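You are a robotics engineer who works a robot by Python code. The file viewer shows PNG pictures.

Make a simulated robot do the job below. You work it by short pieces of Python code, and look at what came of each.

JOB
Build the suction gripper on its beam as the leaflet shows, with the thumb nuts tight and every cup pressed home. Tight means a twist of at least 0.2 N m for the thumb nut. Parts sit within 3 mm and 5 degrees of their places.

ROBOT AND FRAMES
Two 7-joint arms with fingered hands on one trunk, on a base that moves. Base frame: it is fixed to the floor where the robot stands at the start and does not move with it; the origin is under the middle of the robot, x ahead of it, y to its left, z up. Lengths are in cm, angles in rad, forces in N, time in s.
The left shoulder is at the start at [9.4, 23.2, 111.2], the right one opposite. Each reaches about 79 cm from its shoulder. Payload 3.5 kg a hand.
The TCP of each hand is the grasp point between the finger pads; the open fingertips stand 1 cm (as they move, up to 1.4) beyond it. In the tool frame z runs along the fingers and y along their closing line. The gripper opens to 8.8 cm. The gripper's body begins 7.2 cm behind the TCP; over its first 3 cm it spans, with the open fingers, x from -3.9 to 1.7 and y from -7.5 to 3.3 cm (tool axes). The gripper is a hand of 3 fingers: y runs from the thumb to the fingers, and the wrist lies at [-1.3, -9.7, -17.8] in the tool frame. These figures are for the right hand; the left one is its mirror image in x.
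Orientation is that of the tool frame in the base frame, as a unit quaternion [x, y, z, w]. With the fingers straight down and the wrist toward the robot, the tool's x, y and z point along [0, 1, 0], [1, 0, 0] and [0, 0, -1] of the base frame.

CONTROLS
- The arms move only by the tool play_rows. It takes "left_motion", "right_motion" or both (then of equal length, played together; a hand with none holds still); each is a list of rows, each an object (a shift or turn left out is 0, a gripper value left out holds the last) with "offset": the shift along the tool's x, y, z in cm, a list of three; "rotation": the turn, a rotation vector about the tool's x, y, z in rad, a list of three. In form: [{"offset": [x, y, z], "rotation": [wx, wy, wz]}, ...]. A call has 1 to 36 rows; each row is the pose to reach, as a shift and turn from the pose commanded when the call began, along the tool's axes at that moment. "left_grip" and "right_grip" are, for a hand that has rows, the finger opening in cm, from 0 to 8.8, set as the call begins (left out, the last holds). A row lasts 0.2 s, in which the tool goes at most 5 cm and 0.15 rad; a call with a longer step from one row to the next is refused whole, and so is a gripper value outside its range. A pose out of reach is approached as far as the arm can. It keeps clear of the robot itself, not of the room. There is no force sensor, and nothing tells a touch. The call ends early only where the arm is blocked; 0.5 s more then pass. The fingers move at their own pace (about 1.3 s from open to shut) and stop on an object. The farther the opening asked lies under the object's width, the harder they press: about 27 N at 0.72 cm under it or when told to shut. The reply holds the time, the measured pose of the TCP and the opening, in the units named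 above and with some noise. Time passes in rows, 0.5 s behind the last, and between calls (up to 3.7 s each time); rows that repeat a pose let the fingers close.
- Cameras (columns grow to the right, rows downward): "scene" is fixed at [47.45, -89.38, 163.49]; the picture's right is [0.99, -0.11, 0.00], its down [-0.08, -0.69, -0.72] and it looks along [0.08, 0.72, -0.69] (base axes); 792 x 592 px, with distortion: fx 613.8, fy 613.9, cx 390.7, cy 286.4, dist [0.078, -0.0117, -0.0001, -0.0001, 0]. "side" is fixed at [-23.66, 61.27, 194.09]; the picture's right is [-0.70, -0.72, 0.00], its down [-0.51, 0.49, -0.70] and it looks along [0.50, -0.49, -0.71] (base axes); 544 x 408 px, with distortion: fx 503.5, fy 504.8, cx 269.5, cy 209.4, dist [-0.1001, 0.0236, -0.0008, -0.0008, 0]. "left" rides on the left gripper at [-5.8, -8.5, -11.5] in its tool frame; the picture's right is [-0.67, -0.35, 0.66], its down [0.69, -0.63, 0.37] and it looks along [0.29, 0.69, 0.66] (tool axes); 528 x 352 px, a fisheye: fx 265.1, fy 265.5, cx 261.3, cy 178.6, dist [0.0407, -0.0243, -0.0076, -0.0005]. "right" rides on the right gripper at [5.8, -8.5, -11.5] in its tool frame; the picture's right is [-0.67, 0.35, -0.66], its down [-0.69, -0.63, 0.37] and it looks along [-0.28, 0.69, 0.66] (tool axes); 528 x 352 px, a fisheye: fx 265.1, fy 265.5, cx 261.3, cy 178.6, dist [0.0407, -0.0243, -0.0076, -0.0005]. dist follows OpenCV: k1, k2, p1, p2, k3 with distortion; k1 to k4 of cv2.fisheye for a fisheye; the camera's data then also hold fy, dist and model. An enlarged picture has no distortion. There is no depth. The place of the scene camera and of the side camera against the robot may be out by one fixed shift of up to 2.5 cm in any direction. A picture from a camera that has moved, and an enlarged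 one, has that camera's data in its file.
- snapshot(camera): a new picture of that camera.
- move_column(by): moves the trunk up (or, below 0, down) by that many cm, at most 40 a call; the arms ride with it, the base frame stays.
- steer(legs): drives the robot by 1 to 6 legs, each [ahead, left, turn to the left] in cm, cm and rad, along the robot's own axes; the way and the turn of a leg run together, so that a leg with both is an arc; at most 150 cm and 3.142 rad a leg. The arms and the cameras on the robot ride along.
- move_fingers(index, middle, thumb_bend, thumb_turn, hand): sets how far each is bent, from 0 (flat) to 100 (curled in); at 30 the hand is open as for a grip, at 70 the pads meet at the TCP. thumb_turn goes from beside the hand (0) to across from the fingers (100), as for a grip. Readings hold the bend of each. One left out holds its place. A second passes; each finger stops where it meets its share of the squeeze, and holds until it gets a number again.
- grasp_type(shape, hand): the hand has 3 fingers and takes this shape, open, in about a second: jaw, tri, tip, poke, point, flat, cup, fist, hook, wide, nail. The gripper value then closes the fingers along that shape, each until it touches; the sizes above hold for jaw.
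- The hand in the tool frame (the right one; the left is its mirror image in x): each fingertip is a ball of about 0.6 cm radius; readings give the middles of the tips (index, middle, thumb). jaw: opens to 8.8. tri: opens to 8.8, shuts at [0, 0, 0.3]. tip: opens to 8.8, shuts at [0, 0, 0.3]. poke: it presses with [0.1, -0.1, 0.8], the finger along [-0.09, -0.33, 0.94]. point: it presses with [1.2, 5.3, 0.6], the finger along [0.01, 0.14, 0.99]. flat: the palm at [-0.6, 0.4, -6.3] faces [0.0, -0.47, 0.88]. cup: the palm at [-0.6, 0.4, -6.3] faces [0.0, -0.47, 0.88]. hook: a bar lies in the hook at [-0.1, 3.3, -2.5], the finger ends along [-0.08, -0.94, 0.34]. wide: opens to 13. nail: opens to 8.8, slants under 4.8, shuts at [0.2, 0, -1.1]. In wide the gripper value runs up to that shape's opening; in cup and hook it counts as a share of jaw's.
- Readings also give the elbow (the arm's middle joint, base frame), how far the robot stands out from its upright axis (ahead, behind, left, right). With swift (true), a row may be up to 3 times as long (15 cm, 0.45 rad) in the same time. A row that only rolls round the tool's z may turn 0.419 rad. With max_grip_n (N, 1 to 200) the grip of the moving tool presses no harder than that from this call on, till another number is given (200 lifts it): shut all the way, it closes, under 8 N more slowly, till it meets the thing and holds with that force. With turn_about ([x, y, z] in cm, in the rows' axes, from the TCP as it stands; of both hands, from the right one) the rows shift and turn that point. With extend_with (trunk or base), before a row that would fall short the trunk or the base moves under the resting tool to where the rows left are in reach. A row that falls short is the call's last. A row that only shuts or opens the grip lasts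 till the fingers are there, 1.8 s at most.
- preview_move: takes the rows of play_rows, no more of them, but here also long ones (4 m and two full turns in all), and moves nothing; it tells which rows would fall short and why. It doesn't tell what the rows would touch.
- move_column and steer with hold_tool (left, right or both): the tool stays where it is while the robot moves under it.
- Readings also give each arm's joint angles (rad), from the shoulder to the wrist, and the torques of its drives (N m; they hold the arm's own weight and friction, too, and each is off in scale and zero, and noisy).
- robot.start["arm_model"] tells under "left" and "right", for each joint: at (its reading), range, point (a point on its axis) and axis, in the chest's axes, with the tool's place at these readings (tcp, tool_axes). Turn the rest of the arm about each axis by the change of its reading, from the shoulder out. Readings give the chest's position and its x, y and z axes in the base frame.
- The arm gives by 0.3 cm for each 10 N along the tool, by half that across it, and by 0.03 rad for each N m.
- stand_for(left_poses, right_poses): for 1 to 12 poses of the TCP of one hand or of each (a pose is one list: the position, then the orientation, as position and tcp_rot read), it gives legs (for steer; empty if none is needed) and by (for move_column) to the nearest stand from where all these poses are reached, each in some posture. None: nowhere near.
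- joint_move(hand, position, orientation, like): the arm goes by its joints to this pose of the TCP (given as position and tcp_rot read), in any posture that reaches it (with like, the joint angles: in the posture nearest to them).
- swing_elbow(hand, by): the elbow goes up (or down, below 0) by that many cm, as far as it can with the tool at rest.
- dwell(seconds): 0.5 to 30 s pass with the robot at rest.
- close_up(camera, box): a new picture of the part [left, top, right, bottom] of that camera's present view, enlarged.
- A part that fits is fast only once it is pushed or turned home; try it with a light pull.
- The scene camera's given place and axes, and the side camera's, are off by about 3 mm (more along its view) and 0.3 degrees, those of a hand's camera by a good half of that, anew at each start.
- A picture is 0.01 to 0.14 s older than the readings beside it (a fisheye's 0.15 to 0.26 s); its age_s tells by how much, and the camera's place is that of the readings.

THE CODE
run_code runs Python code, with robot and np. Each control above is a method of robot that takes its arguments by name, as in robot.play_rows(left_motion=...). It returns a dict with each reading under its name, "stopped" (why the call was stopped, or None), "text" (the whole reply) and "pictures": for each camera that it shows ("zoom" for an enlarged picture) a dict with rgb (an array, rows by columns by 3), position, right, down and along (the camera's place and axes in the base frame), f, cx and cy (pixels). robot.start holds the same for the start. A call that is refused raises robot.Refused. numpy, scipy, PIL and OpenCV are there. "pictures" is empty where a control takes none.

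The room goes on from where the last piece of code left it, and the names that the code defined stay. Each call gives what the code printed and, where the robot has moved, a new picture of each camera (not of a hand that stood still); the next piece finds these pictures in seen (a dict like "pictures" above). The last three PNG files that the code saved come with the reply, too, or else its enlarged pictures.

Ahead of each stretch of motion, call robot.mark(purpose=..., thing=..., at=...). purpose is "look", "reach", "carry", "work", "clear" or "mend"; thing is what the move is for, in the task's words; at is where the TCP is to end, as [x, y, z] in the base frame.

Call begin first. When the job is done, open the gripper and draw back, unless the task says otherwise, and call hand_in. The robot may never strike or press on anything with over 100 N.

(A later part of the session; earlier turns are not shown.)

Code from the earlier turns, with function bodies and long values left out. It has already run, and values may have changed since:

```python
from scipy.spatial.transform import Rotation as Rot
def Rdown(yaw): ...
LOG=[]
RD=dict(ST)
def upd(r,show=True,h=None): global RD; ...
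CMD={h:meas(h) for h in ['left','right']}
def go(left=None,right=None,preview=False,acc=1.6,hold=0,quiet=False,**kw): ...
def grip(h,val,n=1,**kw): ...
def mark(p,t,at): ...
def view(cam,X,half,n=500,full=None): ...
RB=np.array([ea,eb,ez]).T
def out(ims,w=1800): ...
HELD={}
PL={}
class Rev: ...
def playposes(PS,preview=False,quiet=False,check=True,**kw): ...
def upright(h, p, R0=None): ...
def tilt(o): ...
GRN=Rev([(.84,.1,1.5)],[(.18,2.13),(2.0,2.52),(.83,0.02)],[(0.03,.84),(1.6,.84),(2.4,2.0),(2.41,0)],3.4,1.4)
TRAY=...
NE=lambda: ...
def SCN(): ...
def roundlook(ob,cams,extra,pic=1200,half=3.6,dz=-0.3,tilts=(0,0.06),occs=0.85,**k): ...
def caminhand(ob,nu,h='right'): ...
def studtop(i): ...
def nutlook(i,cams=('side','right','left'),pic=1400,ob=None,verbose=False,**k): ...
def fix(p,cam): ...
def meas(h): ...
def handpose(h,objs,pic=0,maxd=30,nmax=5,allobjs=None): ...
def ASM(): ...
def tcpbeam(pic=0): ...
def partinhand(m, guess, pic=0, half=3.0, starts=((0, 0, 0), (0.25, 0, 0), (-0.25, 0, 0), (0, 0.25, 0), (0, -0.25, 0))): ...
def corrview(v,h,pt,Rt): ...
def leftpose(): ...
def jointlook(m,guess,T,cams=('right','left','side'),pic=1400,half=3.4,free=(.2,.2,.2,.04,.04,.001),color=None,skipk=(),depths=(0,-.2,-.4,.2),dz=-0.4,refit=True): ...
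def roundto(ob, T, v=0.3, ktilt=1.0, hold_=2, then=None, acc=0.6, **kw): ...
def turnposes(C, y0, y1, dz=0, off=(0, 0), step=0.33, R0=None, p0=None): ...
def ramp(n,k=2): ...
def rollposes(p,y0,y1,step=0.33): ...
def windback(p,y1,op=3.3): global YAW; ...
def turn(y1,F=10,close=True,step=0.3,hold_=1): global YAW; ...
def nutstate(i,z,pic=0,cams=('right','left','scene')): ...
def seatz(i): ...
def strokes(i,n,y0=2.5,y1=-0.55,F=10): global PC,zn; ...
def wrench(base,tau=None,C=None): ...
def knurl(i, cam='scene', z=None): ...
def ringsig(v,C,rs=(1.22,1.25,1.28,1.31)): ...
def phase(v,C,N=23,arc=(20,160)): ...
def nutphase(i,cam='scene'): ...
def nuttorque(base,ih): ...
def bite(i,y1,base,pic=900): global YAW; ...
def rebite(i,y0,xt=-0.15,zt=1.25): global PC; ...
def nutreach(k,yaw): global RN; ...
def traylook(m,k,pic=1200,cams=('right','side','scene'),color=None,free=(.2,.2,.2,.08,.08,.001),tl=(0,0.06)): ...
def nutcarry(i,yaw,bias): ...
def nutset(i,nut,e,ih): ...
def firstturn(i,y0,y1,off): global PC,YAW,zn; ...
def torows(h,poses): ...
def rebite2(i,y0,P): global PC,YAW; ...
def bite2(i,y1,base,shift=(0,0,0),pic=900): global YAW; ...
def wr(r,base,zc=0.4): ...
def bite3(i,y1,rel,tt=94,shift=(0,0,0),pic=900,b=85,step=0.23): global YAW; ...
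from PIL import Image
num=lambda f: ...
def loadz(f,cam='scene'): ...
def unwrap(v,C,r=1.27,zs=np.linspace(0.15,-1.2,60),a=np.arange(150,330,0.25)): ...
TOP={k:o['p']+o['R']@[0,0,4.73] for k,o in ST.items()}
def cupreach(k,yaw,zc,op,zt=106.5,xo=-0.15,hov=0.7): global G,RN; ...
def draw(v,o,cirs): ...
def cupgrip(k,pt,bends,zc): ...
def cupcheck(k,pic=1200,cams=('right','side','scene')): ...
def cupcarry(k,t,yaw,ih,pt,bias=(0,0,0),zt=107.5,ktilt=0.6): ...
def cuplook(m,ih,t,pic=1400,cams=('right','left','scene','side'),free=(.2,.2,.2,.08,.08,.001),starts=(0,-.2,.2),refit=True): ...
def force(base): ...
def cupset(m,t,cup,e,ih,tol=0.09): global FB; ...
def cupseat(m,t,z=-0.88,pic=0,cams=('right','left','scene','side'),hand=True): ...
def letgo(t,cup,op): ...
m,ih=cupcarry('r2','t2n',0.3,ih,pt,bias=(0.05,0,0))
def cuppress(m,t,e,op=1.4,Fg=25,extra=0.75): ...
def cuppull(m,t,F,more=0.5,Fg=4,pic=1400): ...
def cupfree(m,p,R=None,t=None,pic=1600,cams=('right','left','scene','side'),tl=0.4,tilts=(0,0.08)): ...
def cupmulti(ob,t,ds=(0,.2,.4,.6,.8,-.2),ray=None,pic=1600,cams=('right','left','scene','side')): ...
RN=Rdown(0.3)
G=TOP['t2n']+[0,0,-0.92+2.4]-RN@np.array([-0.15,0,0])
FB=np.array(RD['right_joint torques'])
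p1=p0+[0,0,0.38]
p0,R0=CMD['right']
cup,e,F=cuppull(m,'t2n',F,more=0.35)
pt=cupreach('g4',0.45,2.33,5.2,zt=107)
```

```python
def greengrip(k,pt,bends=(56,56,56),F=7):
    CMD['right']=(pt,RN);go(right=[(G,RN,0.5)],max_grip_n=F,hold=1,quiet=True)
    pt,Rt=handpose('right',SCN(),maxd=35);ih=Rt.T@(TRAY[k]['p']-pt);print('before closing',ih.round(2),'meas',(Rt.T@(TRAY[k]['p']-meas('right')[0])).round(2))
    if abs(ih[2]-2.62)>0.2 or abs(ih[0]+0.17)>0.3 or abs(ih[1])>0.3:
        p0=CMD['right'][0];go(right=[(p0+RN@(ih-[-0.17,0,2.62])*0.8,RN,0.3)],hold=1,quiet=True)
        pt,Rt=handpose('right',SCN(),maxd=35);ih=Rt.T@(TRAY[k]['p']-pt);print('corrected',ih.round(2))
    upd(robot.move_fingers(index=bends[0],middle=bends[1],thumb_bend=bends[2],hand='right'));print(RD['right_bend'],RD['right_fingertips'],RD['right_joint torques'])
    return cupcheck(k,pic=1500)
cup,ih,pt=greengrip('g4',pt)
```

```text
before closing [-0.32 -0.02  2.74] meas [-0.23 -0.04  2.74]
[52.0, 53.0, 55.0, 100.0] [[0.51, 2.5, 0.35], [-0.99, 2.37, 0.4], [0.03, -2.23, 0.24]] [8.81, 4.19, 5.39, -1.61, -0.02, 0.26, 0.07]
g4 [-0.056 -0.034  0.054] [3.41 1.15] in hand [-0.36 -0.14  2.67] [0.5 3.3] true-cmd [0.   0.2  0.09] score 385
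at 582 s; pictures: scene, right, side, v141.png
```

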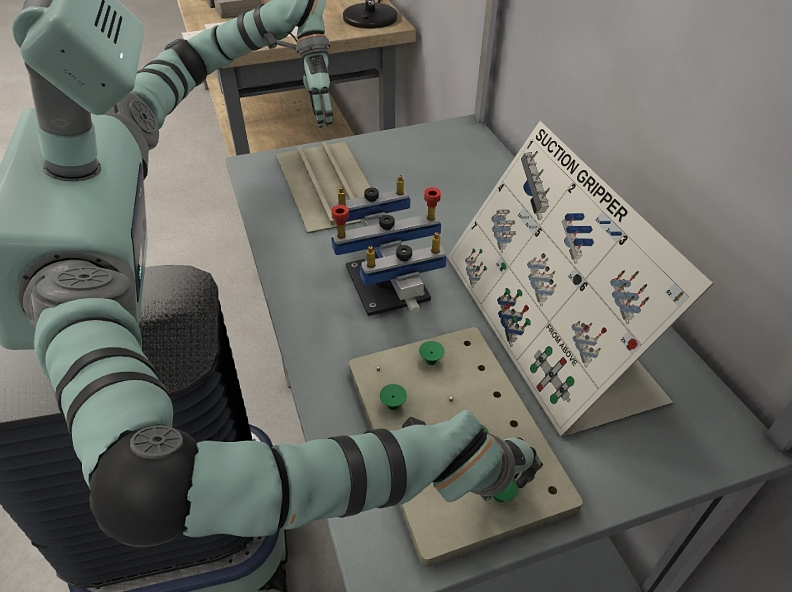

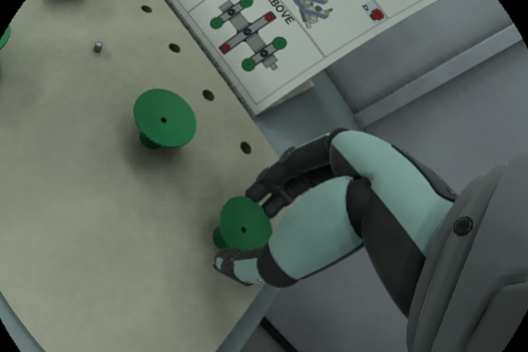

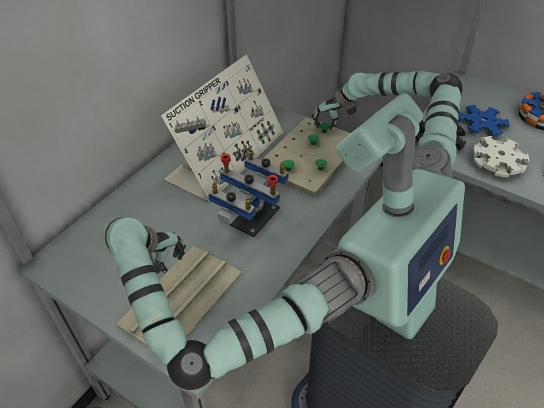

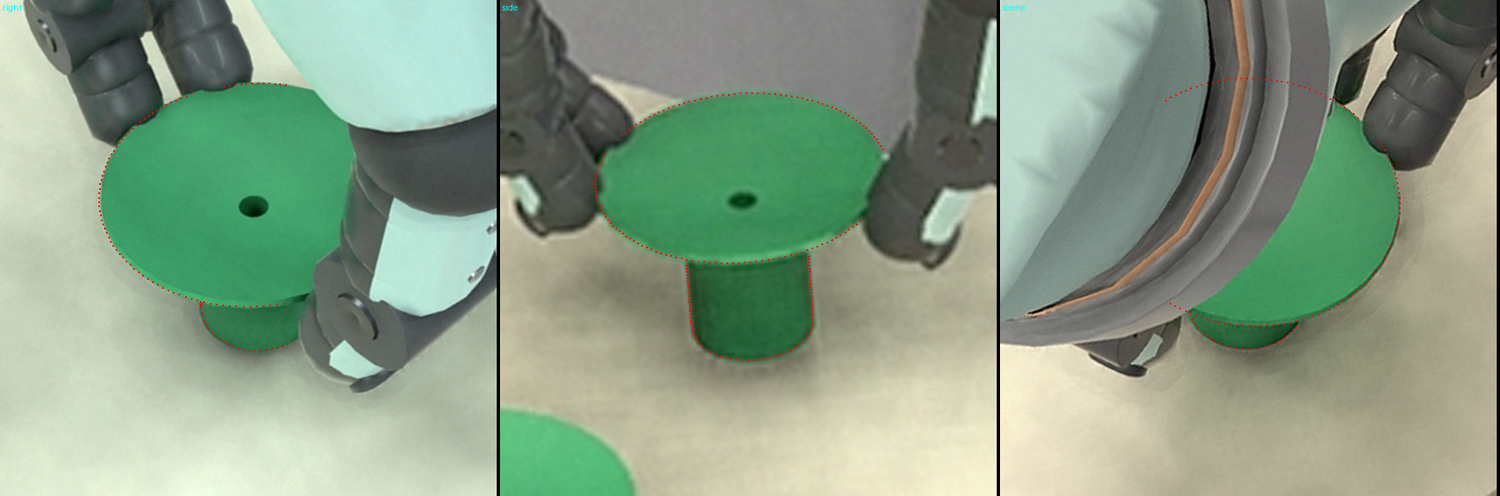

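```python
p0,R0=CMD['right'];mark('carry','green cup',TOP['t1f']+[0,0,1.8])
go(right=[(p0+[0,0,1.3],R0,0.7)],acc=0.8,hold=1,quiet=True);print(RD['right_fingertips'])
pl,Rl,o=partinhand(GRN,ih,pic=600,half=3.2);print(pl,np.degrees(Rl[:2,2]),o['score'])
v=view('side',p0+[0,0,0.3],3.5,600);out([Image.fromarray(v['rgb'])],600)
```

```text
[[0.51, 2.5, 0.35], [-1.06, 2.42, 0.39], [0.09, -2.23, 0.36]]
[ 0.014 -0.086  2.492] [-2.805  3.958] 119.4169063394358
at 584 s; pictures: scene, right, side, v142.png, v143.png
```

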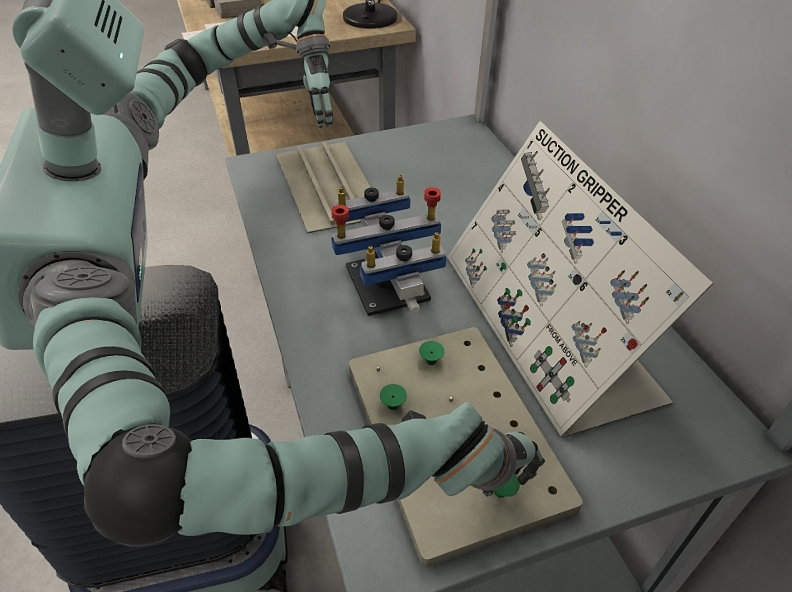

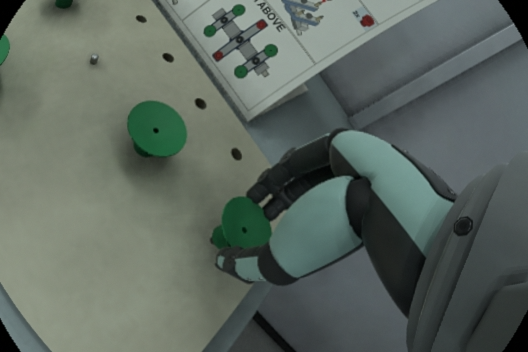

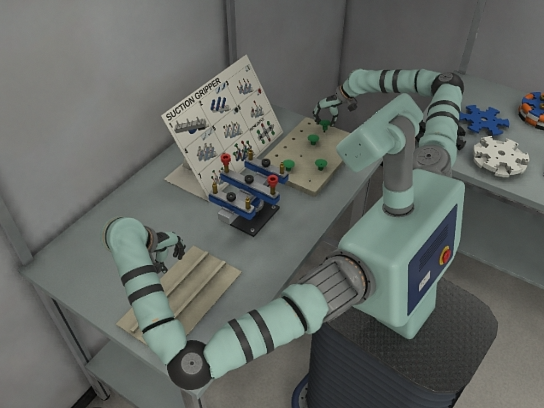

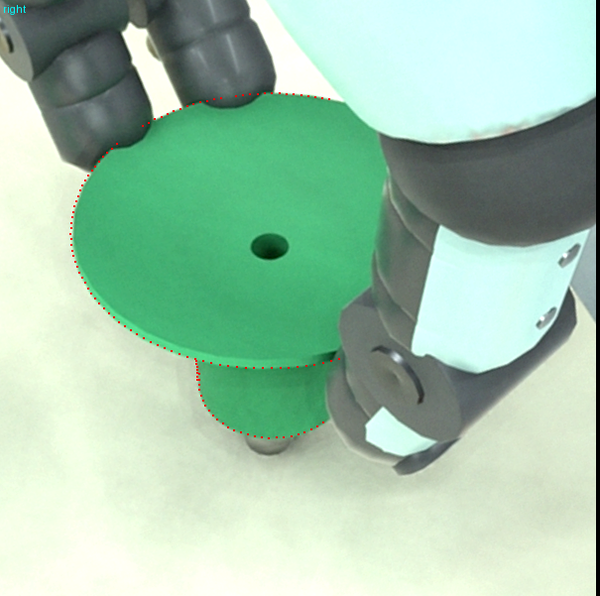

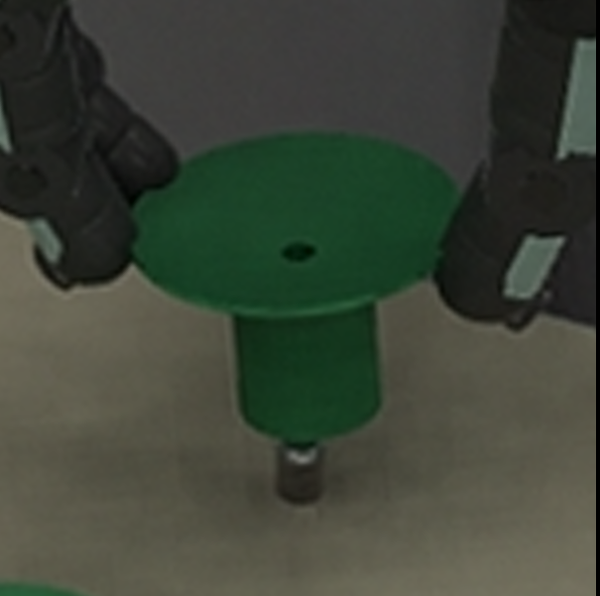

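```python
def cupcarry(k,t,yaw,ih,pt=None,bias=(0,0,0),zt=108.5,ktilt=0.8,lift=True):
    m=TRAY.pop(k)['m'];a=ih[1][:,2].copy();a[:2]*=ktilt;a/=np.linalg.norm(a);w=np.cross([0,0,-1.],a);Rl=Rot.from_rotvec(w).as_matrix()@np.diag([1,-1,-1.])
    HELD['right']=(m,ih[0],Rl);p0,R0=CMD['right'];pT,RT=upright('right',TOP[t]+[0,0,0.75]+np.array(bias),Rdown(yaw));pT=pT-0.6*((meas('right')[0] if pt is None else pt)-p0)
    mark('carry',('red' if k[0]=='r' else 'green')+' cup',pT-[0,0,1.6])
    go(right=([(p0+[0,0,1.2],R0,0.8)] if lift else [])+[(np.r_[p0[:2],zt],R0,4,7),(np.r_[pT[:2],zt+0.3],RT,4.6,2.2),(pT+[0,0,1.0],RT,2),(pT,RT,0.8)],acc=1.2,hold=2)
    return m,(ih[0],Rl)
cam=np.array([5.8,-8.5,-11.5]);r_=pl-cam;ih=(cam+r_*(2.62-cam[2])/r_[2],Rl)
m,ih=cupcarry('g4','t1f',0.3,ih,lift=False)
cup,e,ih=cuplook(m,ih,'t1f',pic=1600)
```

```text
right t 589.0 pos [ 59.79   1.5  105.63] err [-0.12 -0.05  0.03] [-2. -3.  5.] open 3.14 q [ 2.32  0.5  -1.66  1.47  1.85 -1.36  1.72] tips [[0.51, 2.5, 0.35], [-1.05, 2.27, 0.38], [0.12, -2.06, 0.29]]
off [-0.2   -0.113  0.859] tilt [ 3.82 -0.8 ] score [617, 618, 615] 4 in hand [-0.05 -0.08  2.54] [-3.5  6.9] true-cmd [-0.08 -0.14  0.02]
at 589 s; pictures: scene, right, side, v144.png
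```

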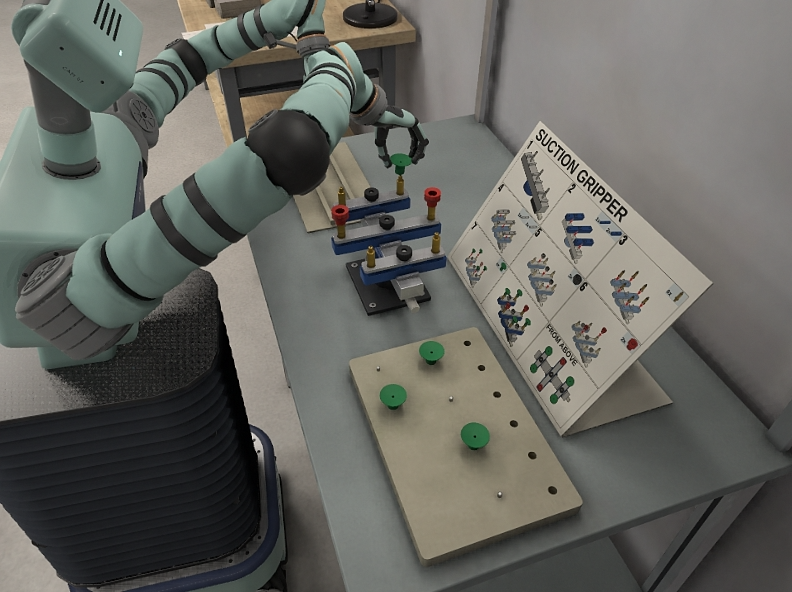

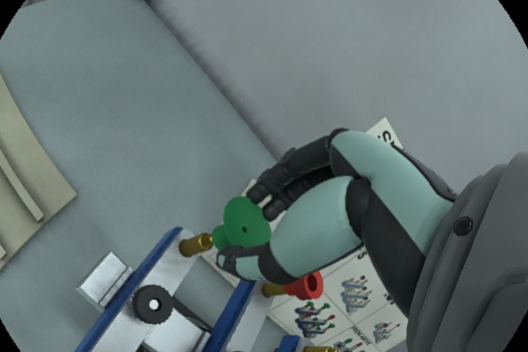

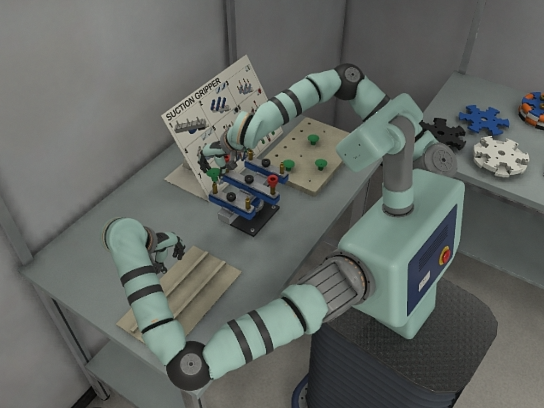

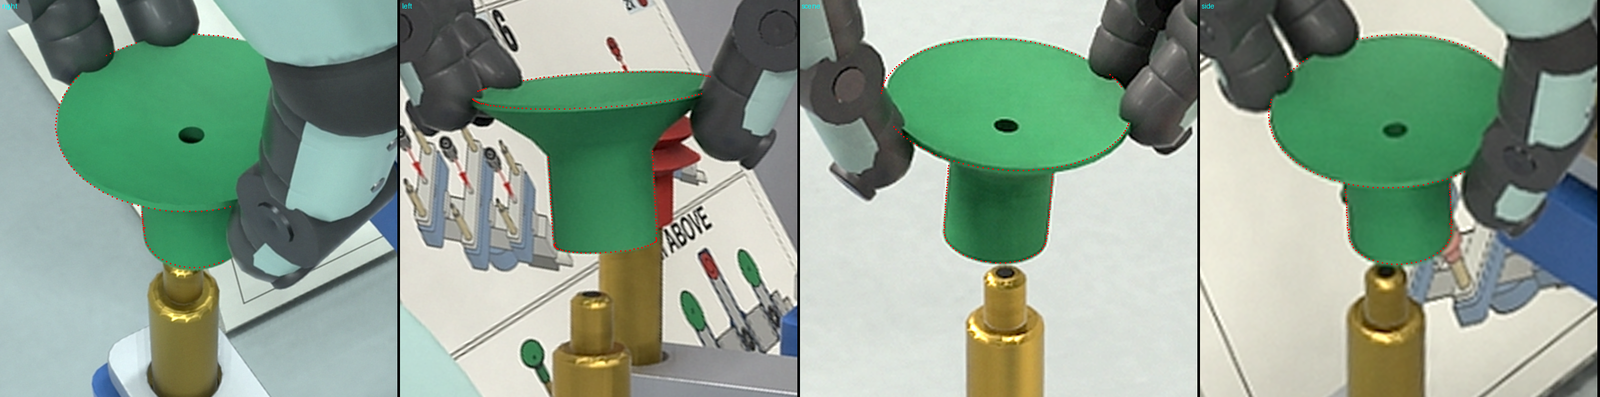

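```python
cup,e,ih=cupset(m,'t1f',cup,e,ih,tol=0.09)
```

```text
off [-0.131 -0.02   0.193] tilt [ 1.   -0.04] score [621, 613] 4 in hand [-0.05 -0.31  2.73] [-3.3  7.1] true-cmd [-0.   -0.13  0.21]
off [ 0.121 -0.014  0.202] tilt [ 0.14 -0.28] score [606, 599] 4 in hand [-0.03 -0.08  2.5 ] [-3.2  7.1] true-cmd [-0.07 -0.23 -0.07]
off [-0.044  0.038  0.257] tilt [0.51 0.28] score [566, 580] 4 in hand [-0.03 -0.08  2.42] [-2.7  7.5] true-cmd [-0.1  -0.2  -0.11]
Traceback (most recent call last):
  File "code166", line 1, in <module>
    cup,e,ih=cupset(m,'t1f',cup,e,ih,tol=0.09)
             ~~~~~~^^^^^^^^^^^^^^^^^^^^^^^^^^^
  File "code144", line 14, in cupset
    else:raise RuntimeError('not aligned')
         ^^^^^^^^^^^^^^^^^^^^^^^^^^^^^^^^^
RuntimeError: not aligned
at 592 s; pictures: scene, right, side, 3623_zoom.png, 3625_zoom.png, 3627_zoom.png
```

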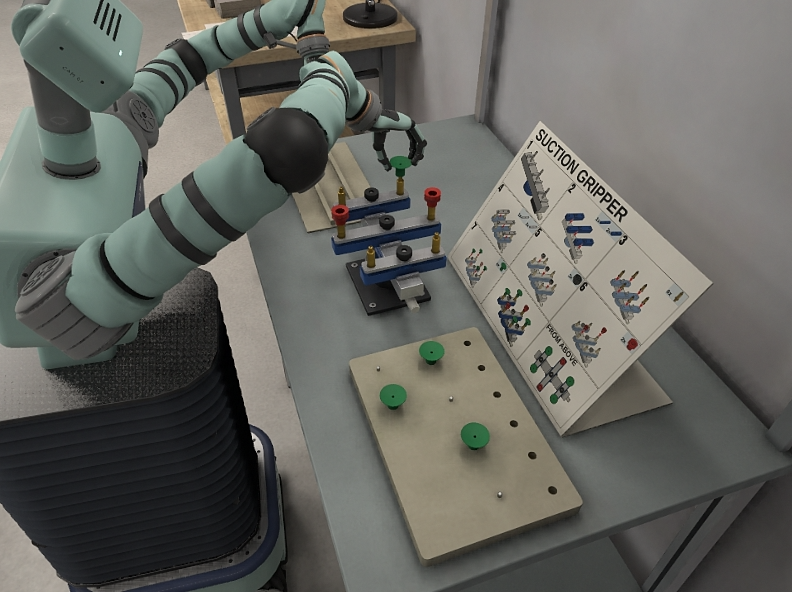

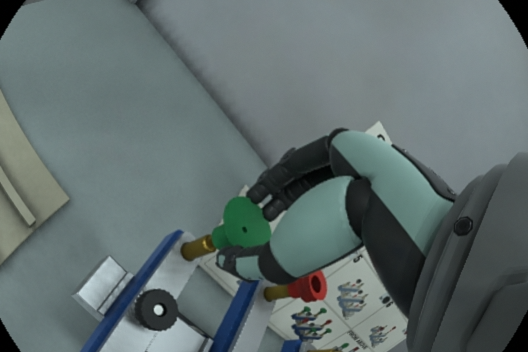

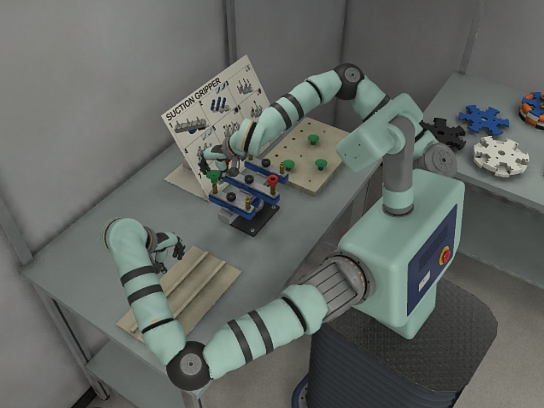

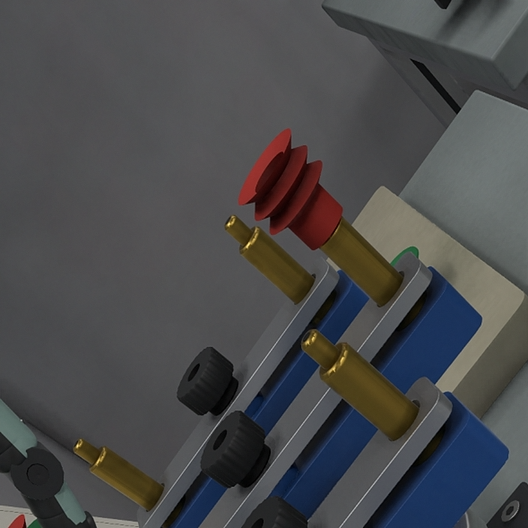

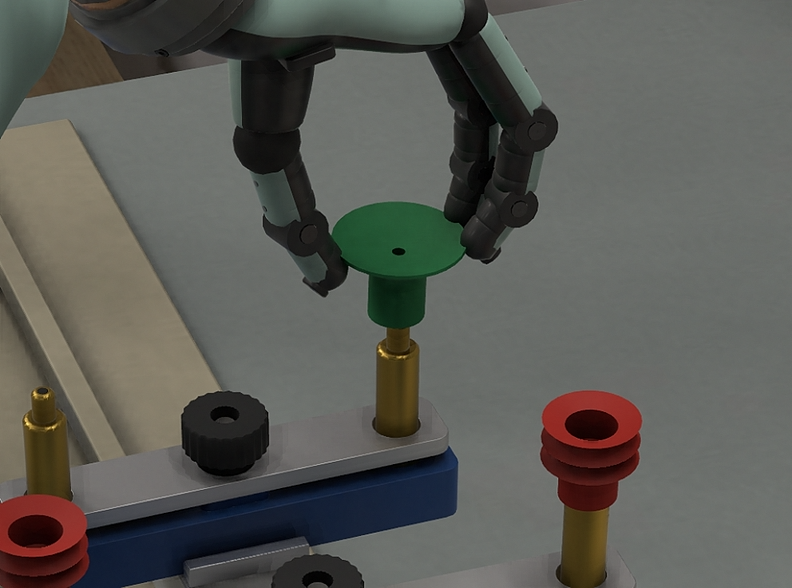

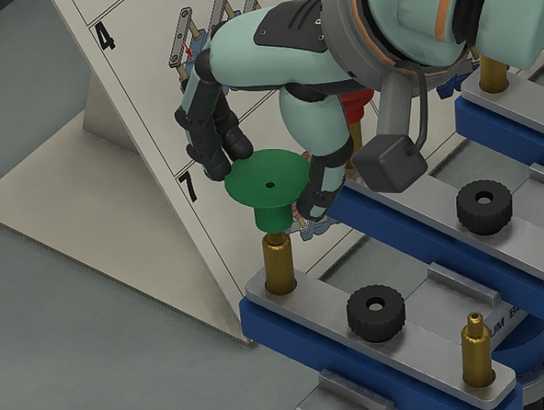

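```python
def cupset(m,t,cup,e,ih,tol=0.1,depth=0.7):
    global FB
    B=[RD['right_joint torques']]
    for it in range(4):
        if np.hypot(*e[:2])<(tol+0.05 if it else tol) and np.hypot(*tilt(cup))<3:break
        if it==3:raise RuntimeError('not aligned')
        roundto(cup,TOP[t]+[0,0,0.22]+RB@(e*[1,1,0])*(0.35 if it else 0),ktilt=0.9);B.append(RD['right_joint torques'])
        cup,e,ih=cuplook(m,ih,t,pic=0,starts=(0,.15),refit=False)
    FB=np.mean(B,0)
    roundto(cup,TOP[t]+[0,0,0.08]+RB@(e*[.4,.4,0]),ktilt=0.5,then=(depth,0.25))
    cup,e,ih=cuplook(m,ih,t,starts=(0,-.2,.2),refit=False);print('force',force(FB),RD['right_fingertips']);return cup,e,ih
cup,e,ih=cuplook(m,ih,'t1f',pic=0)
cup,e,ih=cupset(m,'t1f',cup,e,ih)
```

```text
off [-0.045  0.042  0.255] tilt [0.63 0.36] score [585, 584, 585] 4 in hand [-0.02 -0.08  2.42] [-2.7  7.6] true-cmd [-0.1  -0.2  -0.11]
off [-0.022 -0.001 -0.523] tilt [0.88 0.13] score [597, 598, 601] 4 in hand [-0.08 -0.17  2.48] [-3.2  8.4] true-cmd [-0.06 -0.13  0.05]
force [-0.6 -0.3 -1.3] [[0.51, 2.5, 0.35], [-1.05, 2.27, 0.38], [0.12, -2.06, 0.29]]
at 593 s; pictures: scene, right, side, v145.png
```

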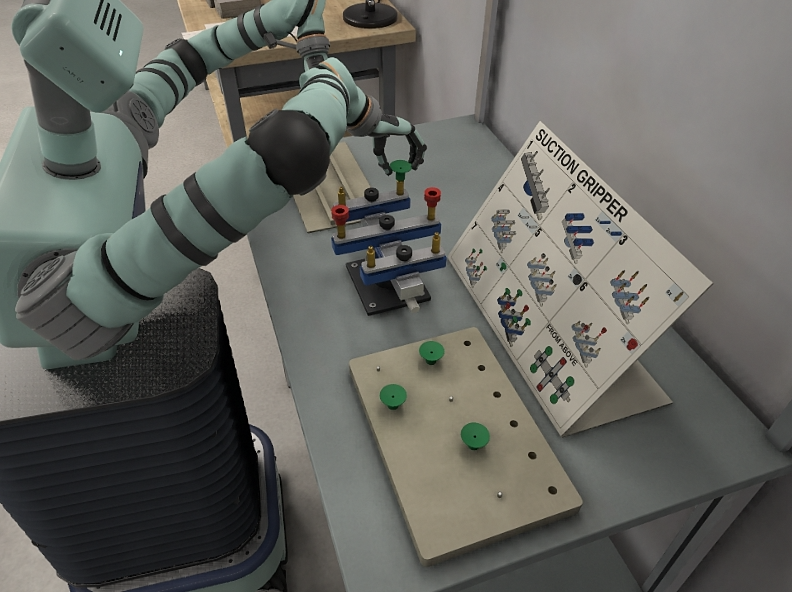

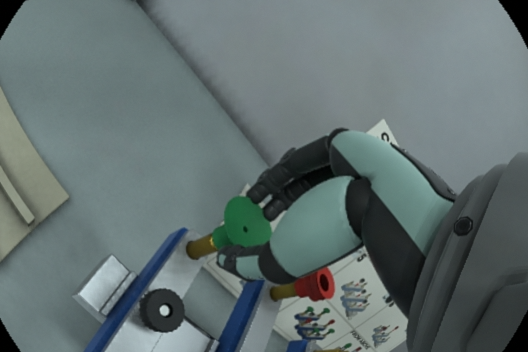

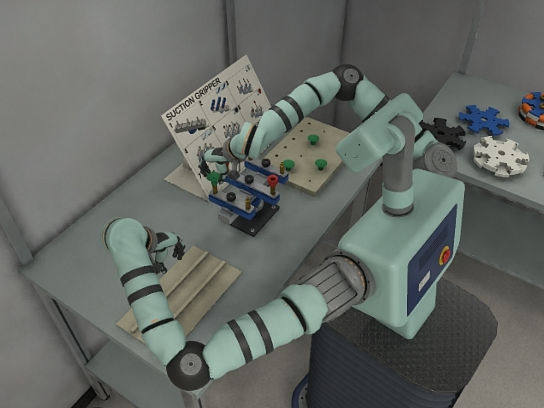

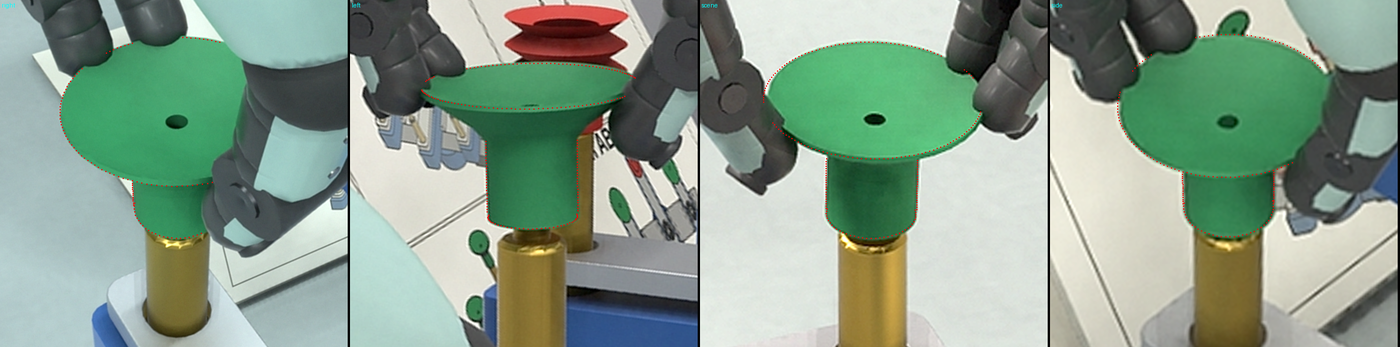

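```python
def greenpress(t,yaw=0.3,d=0.65):
    global FB,RN
    mark('work','green cup',TOP[t]+[0,0,2]);off=tcpbeam()[0]-CMD['right'][0]
    grip('right',5.2,n=2,max_grip_n=10,quiet=True);print(RD['right_opening'],RD['right_fingertips'])
    if RD['right_fingertips'][2][1]>-2.9:grip('right',5.2,quiet=True)
    RN=Rdown(yaw);P=TOP[t]+[0,0,-0.8+3.33]-RN@np.array([-0.15,0,0])-off*0.7
    go(right=[(P+[0,0,0.65],RN,0.8)],acc=0.9,quiet=True);FB=np.array(RD['right_joint torques'])
    cup,e=cupseat(GRN,t);pt,Rt=tcpbeam();ih=Rt.T@(cup['p']-pt)
    if ih[2]<3.55:raise RuntimeError('too low')
    p0=CMD['right'][0];p1=p0+RN@(ih-[-0.15,0,3.33])*[.8,.8,1]
    playposes({'right':[(p0+(p1-p0)*f,RN) for f in (0.05,0.2,0.45,0.75,1)]+[(p1-[0,0,d*f],RN) for f in (0.35,0.65,0.9,1)]},right_grip=0.5,max_grip_n=25,quiet=True)
    F=force(FB);print('press',F,RD['right_fingertips']);cup,e=cupseat(GRN,t,pic=1600);return cup,e,F
cup,e,F=greenpress('t1f')
```

```text
3.71 [[0.49, 2.87, 0.3], [-1.1, 2.61, 0.38], [0.0, -2.5, 0.32]]
   cup [ 0.027 -0.015 -0.771] tilt [-0.72  1.08] [687, 678, 616] 4 in hand [-0.25  0.16  3.74] true-cmd [-0.2  -0.05 -0.17]
press [  2.1   0.6 -12.5] [[0.5, 0.81, 0.26], [-1.0, 0.79, 0.29], [0.05, -0.92, 0.41]]
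   cup [ 0.004  0.011 -0.922] tilt [-0.22  0.03] [597, 591, 251] 4 in hand [0.04 0.16 3.54] true-cmd [-0.29 -0.27  0.54]
at 599 s; pictures: scene, right, side, v146.png
```

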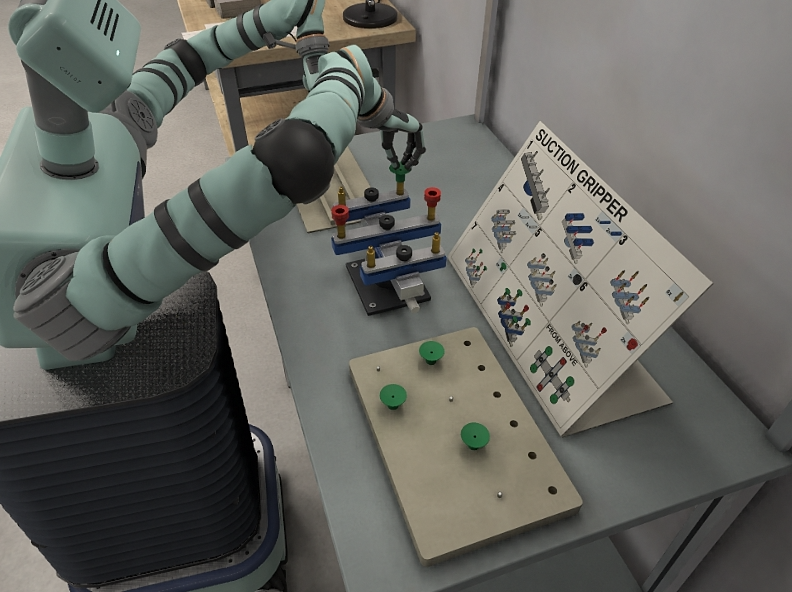

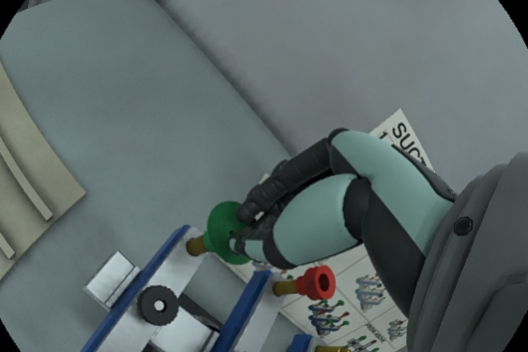

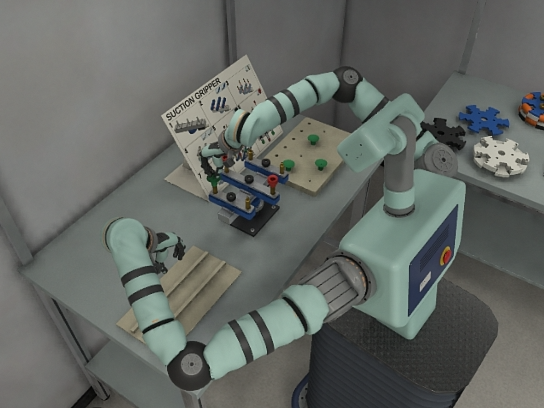

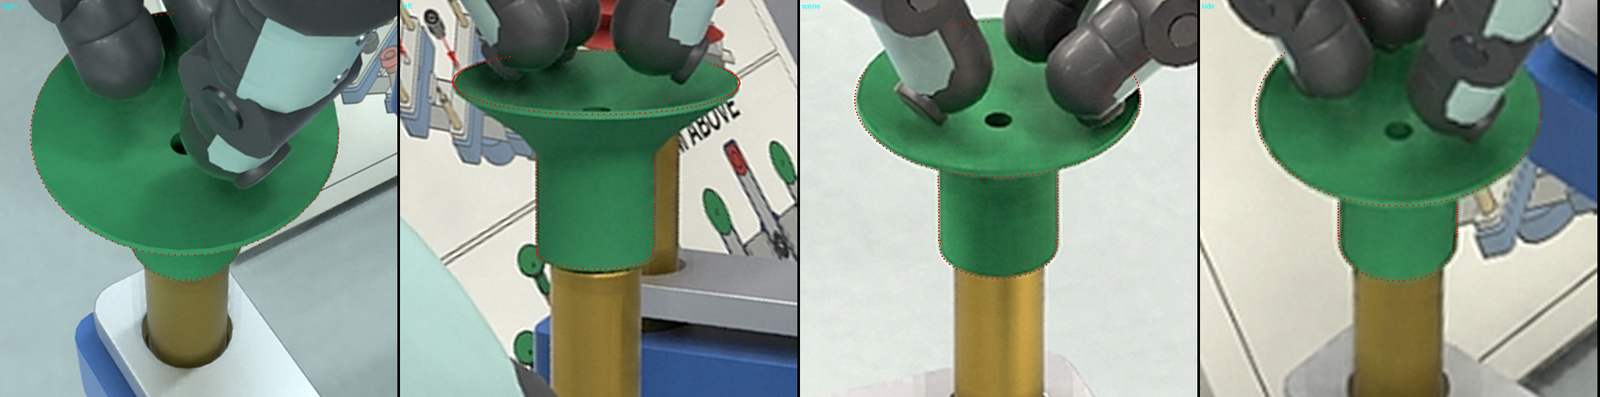

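```python
def greenpull(t,F,lift=0.35,pic=1400):
    p0,R0=CMD['right'];pt,Rt=tcpbeam();off=pt-p0;off[2]=off[2]+F[2]*0.03;off[2]=np.clip(off[2],-.15,.15)
    P=TOP[t]+[0,0,-0.92+2.75]-R0@np.array([-0.15,0,0])-off*[.6,.6,.6];pu=p0+[0,0,-F[2]*0.035+0.35];mark('work','green cup',P)
    playposes({'right':[(p0+(pu-p0)*f,R0) for f in (0.6,1)]},quiet=True)
    playposes({'right':[(pu+(P-pu)*f,R0) for f in (0,0,0.08,0.3,0.6,0.88,1)]},right_grip=5.0,quiet=True);B=np.array(RD['right_joint torques'])
    cup,e=cupseat(GRN,t);pt,Rt=tcpbeam();ih=Rt.T@(cup['p']-pt);P2=P+R0@(ih-[-0.15,0,2.72])*[.6,.6,.9]
    playposes({'right':[((P+P2)/2,R0),(P2,R0),(P2,R0),(P2,R0),(P2,R0)]+[(P2+[0,0,lift*f],R0) for f in (0.4,0.8,1)]},right_grip=3.3,max_grip_n=4,quiet=True)
    F=force(B);print('pull',F,RD['right_fingertips'],RD['right_opening']);cup,e=cupseat(GRN,t,pic=pic);return cup,e,F
cup,e,F=greenpull('t1f',F)
```

```text
cup [ 0.013 -0.009 -0.889] tilt [-0.54  1.17] [657, 656, 262] 4 in hand [-0.08 -0.19  2.72] true-cmd [ 0.03 -0.18  0.09]
pull [-2.  -1.1  4.2] [[0.49, 2.28, 0.33], [-0.91, 2.17, 0.24], [-0.02, -2.47, 0.21]] 3.53
   cup [ 0.006 -0.003 -0.886] tilt [-1.17  0.61] [594, 594, 221] 4 in hand [-0.01 -0.05  2.71] true-cmd [ 0.03 -0.3  -0.26]
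at 605 s; pictures: scene, right, side, v147.png
```

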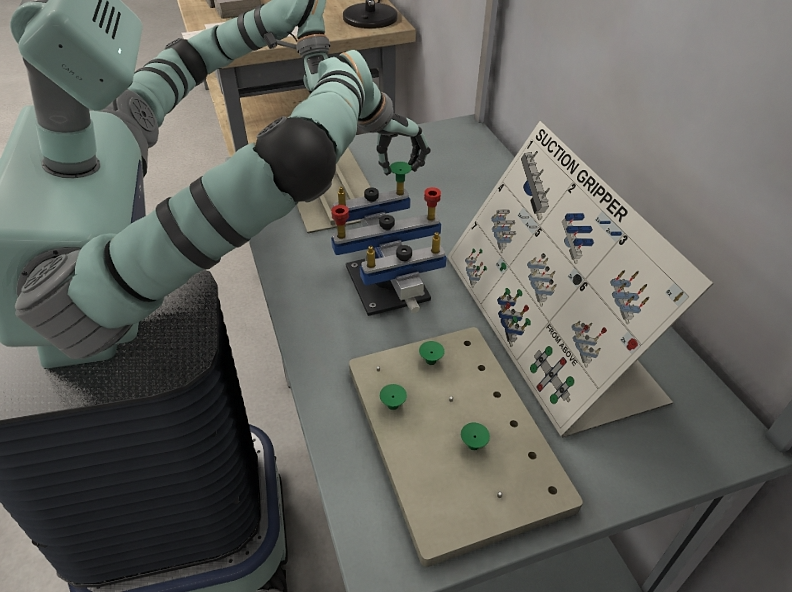

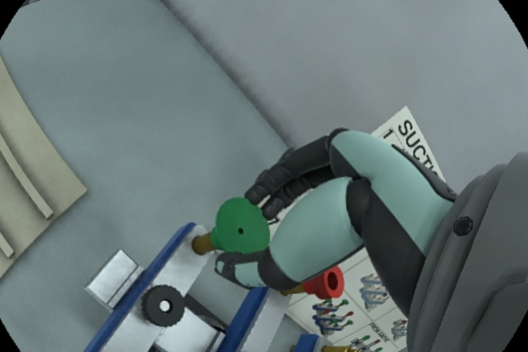

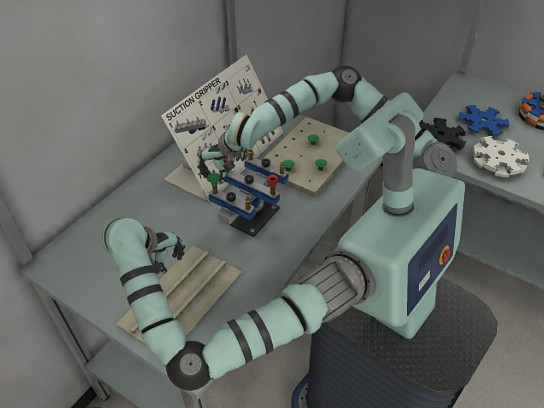

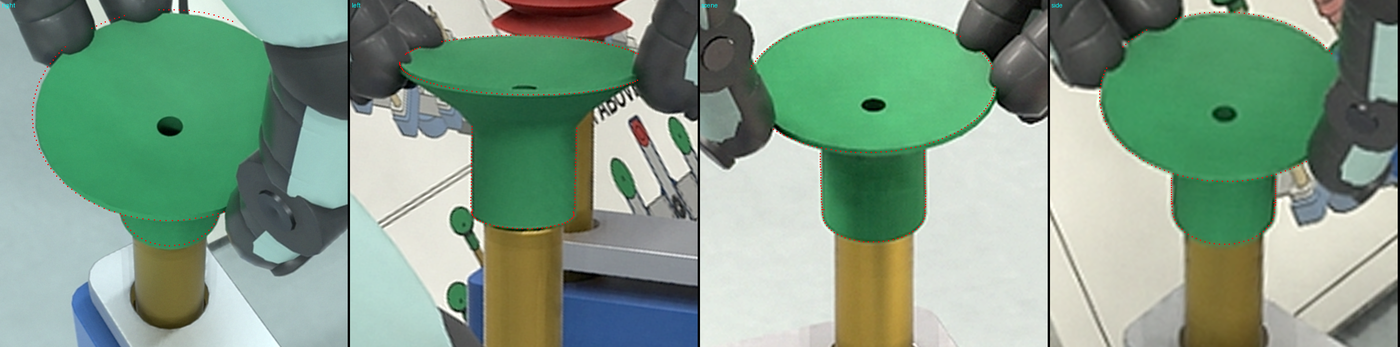

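```python
B=np.array(LOG[-2]['right_joint torques']);p1,R0=CMD['right']
playposes({'right':[(p1+[0,0,d],R0) for d in (0.12,0.2)]},quiet=True)
print('force',force(B),RD['right_fingertips'],RD['right_opening']);cup,e=cupseat(m,'t1f',pic=1400)
```

```text
force [-1.2 -0.2 -1.5] [[0.46, 1.97, 0.28], [-1.0, 2.16, 0.38], [-0.02, -2.02, 0.23]] 3.15
   cup [ 0.009 -0.004 -0.886] tilt [-0.87  0.92] [518, 521, 201] 4 in hand [-0.08  0.27  3.19] true-cmd [-0.28 -0.33  0.02]
at 606 s; pictures: scene, right, side, v148.png
```

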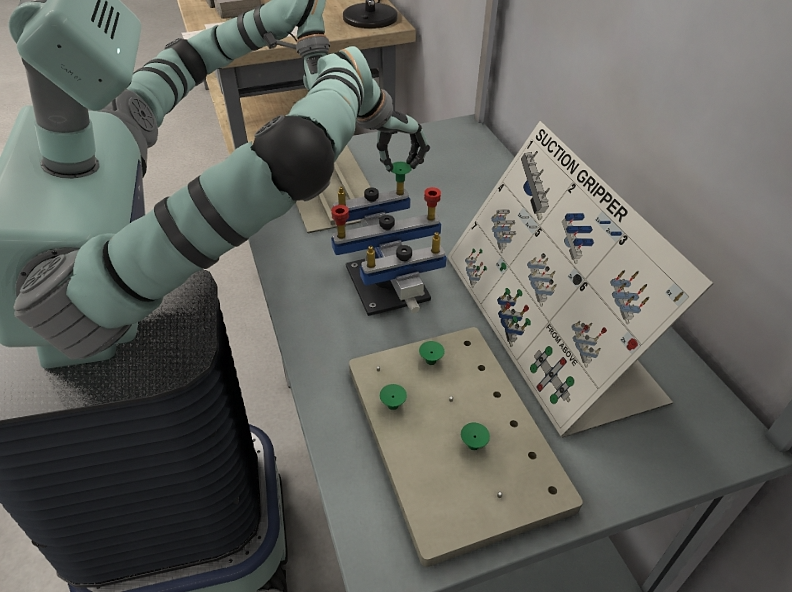

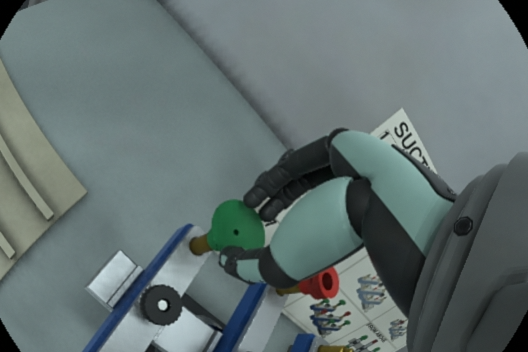

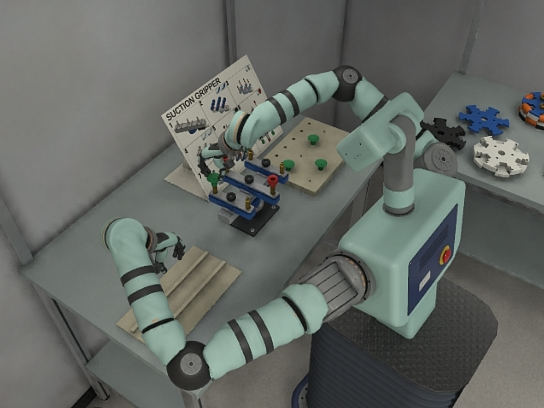

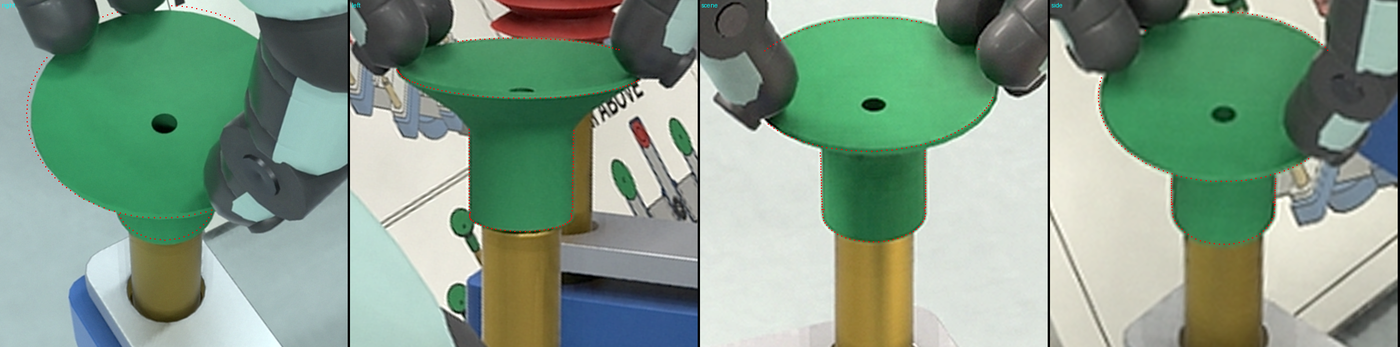

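```python
PL['ct1f']=dict(cup,free=None)
pt=cupreach('g3',0.45,2.33,5.2,zt=107.5)
cup,ih,pt=greengrip('g3',pt,bends=(56,56,55))
```

```text
right t 610.9 pos [ 64.86 -44.72  90.84] err [-0.06 -0.27  0.07] [-2.  1.  6.] open 5.16 q [ 1.66  1.64 -1.67  1.8   1.84 -0.7   0.36] tips [[0.47, 3.23, 0.44], [-0.9, 3.2, 0.29], [-0.03, -3.22, 0.22]]
right/Rev:146/149 right/Rev:205/219
  cam right nuis [-0.08  -0.11   0.013] [-0.4  3.4 -0.8]
cup in hand [0.13  0.308 3.415] true-cmd [-0.139 -0.38   0.087] meas-cmd [-0.059 -0.27   0.074]
before closing [-0.19 -0.21  2.55] meas [-0.2  -0.4   2.49]
[57.0, 55.0, 54.0, 100.0] [[0.51, 2.16, 0.29], [-0.88, 2.33, 0.23], [0.08, -2.44, 0.31]] [9.56, 3.47, 5.43, -1.32, -0.09, 0.27, 0.1]
g3 [-0.08  -0.013  0.156] [6.42 0.25] in hand [-0.17 -0.44  2.34] [-1.3  6. ] true-cmd [ 0.32  0.19 -0.13] score 448
at 613 s; pictures: scene, right, side, v149.png, v150.png
```

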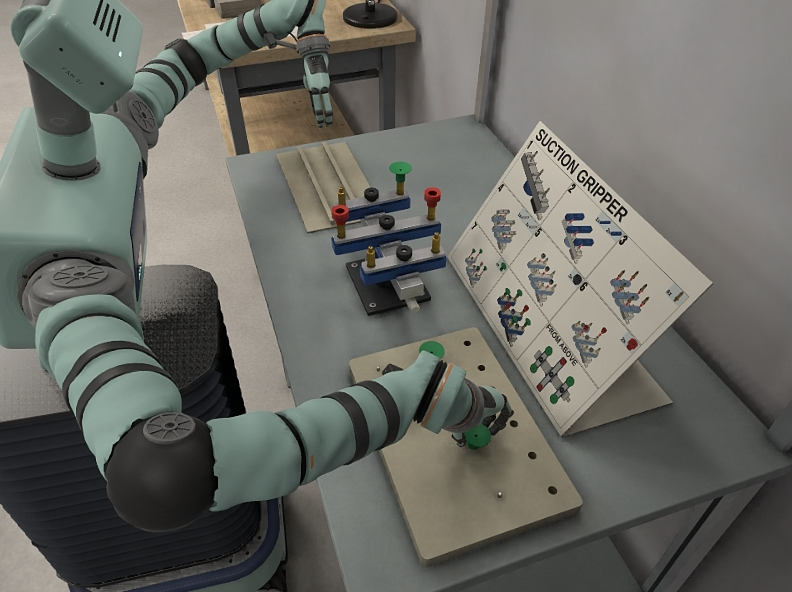

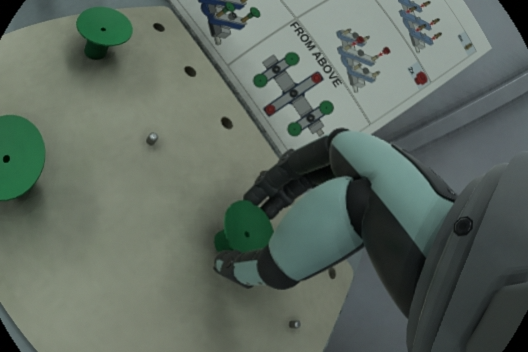

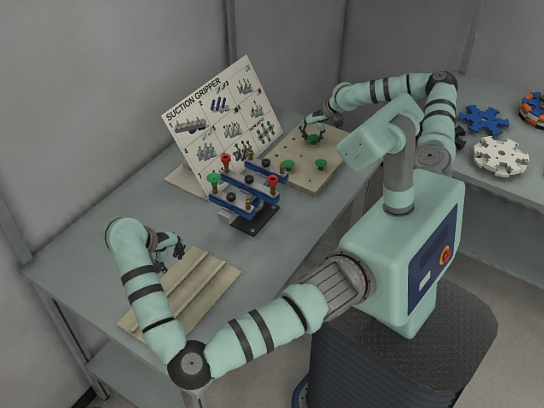

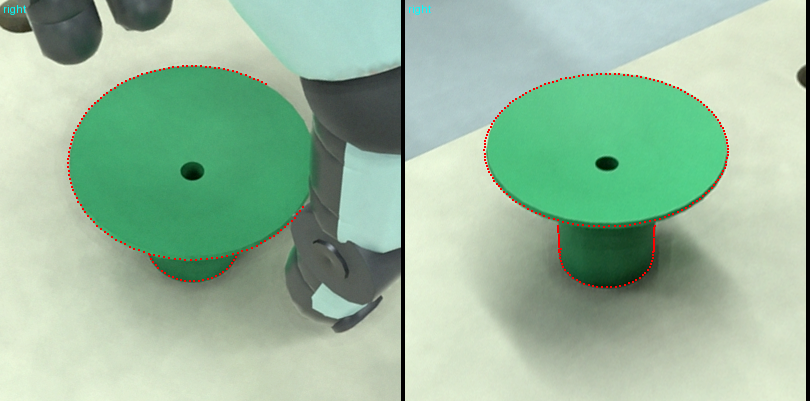

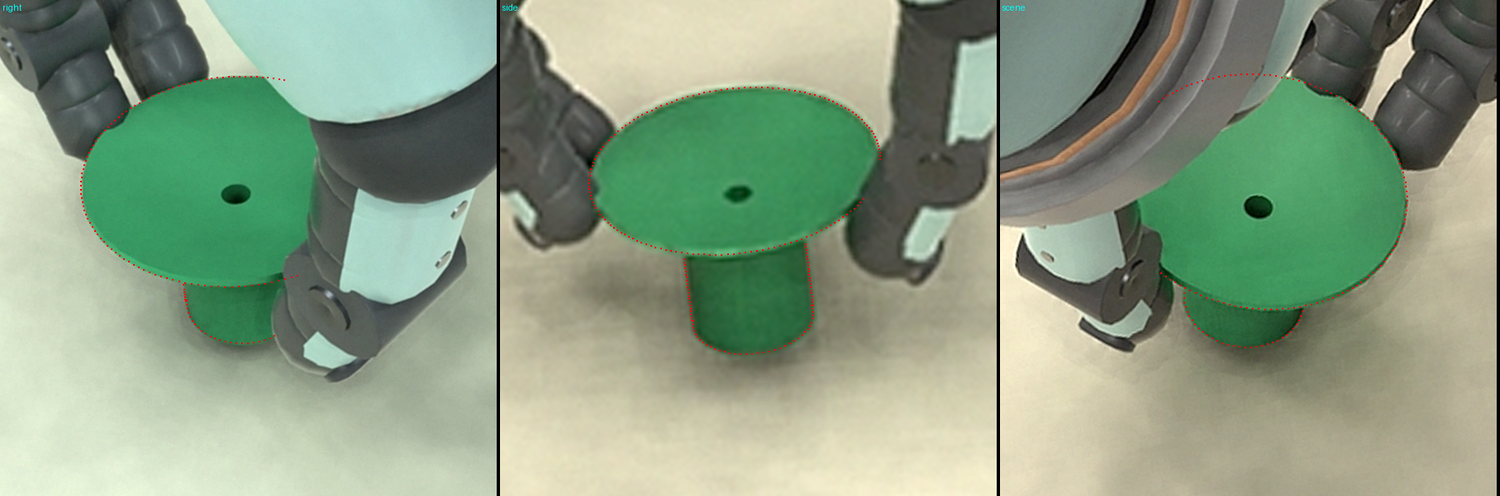

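```python
ih=(ih[0]+[0,0.15,0.03],ih[1])
m,ih=cupcarry('g3','t1n',0.3,ih,pt,ktilt=1.0,bias=(0.1,0.1,0))
cup,e,ih=cuplook(m,ih,'t1n',pic=1600)
```

```text
right t 618.5 pos [ 49.39  -0.61 105.29] err [ 0.07  0.21 -0.16] [-0. -1.  1.] open 2.99 q [ 2.46  0.59 -1.65  1.92  1.82 -1.44  2.15] tips [[0.63, 2.13, 0.4], [-0.88, 2.23, 0.38], [0.08, -2.44, 0.31]]
off [ 0.163 -0.005  0.936] tilt [-2.    1.56] score [641, 671, 277] 4 in hand [-0.33 -0.42  1.98] [0.5 4.1] true-cmd [ 0.38  0.24 -0.28]
at 619 s; pictures: scene, right, side, v151.png
```

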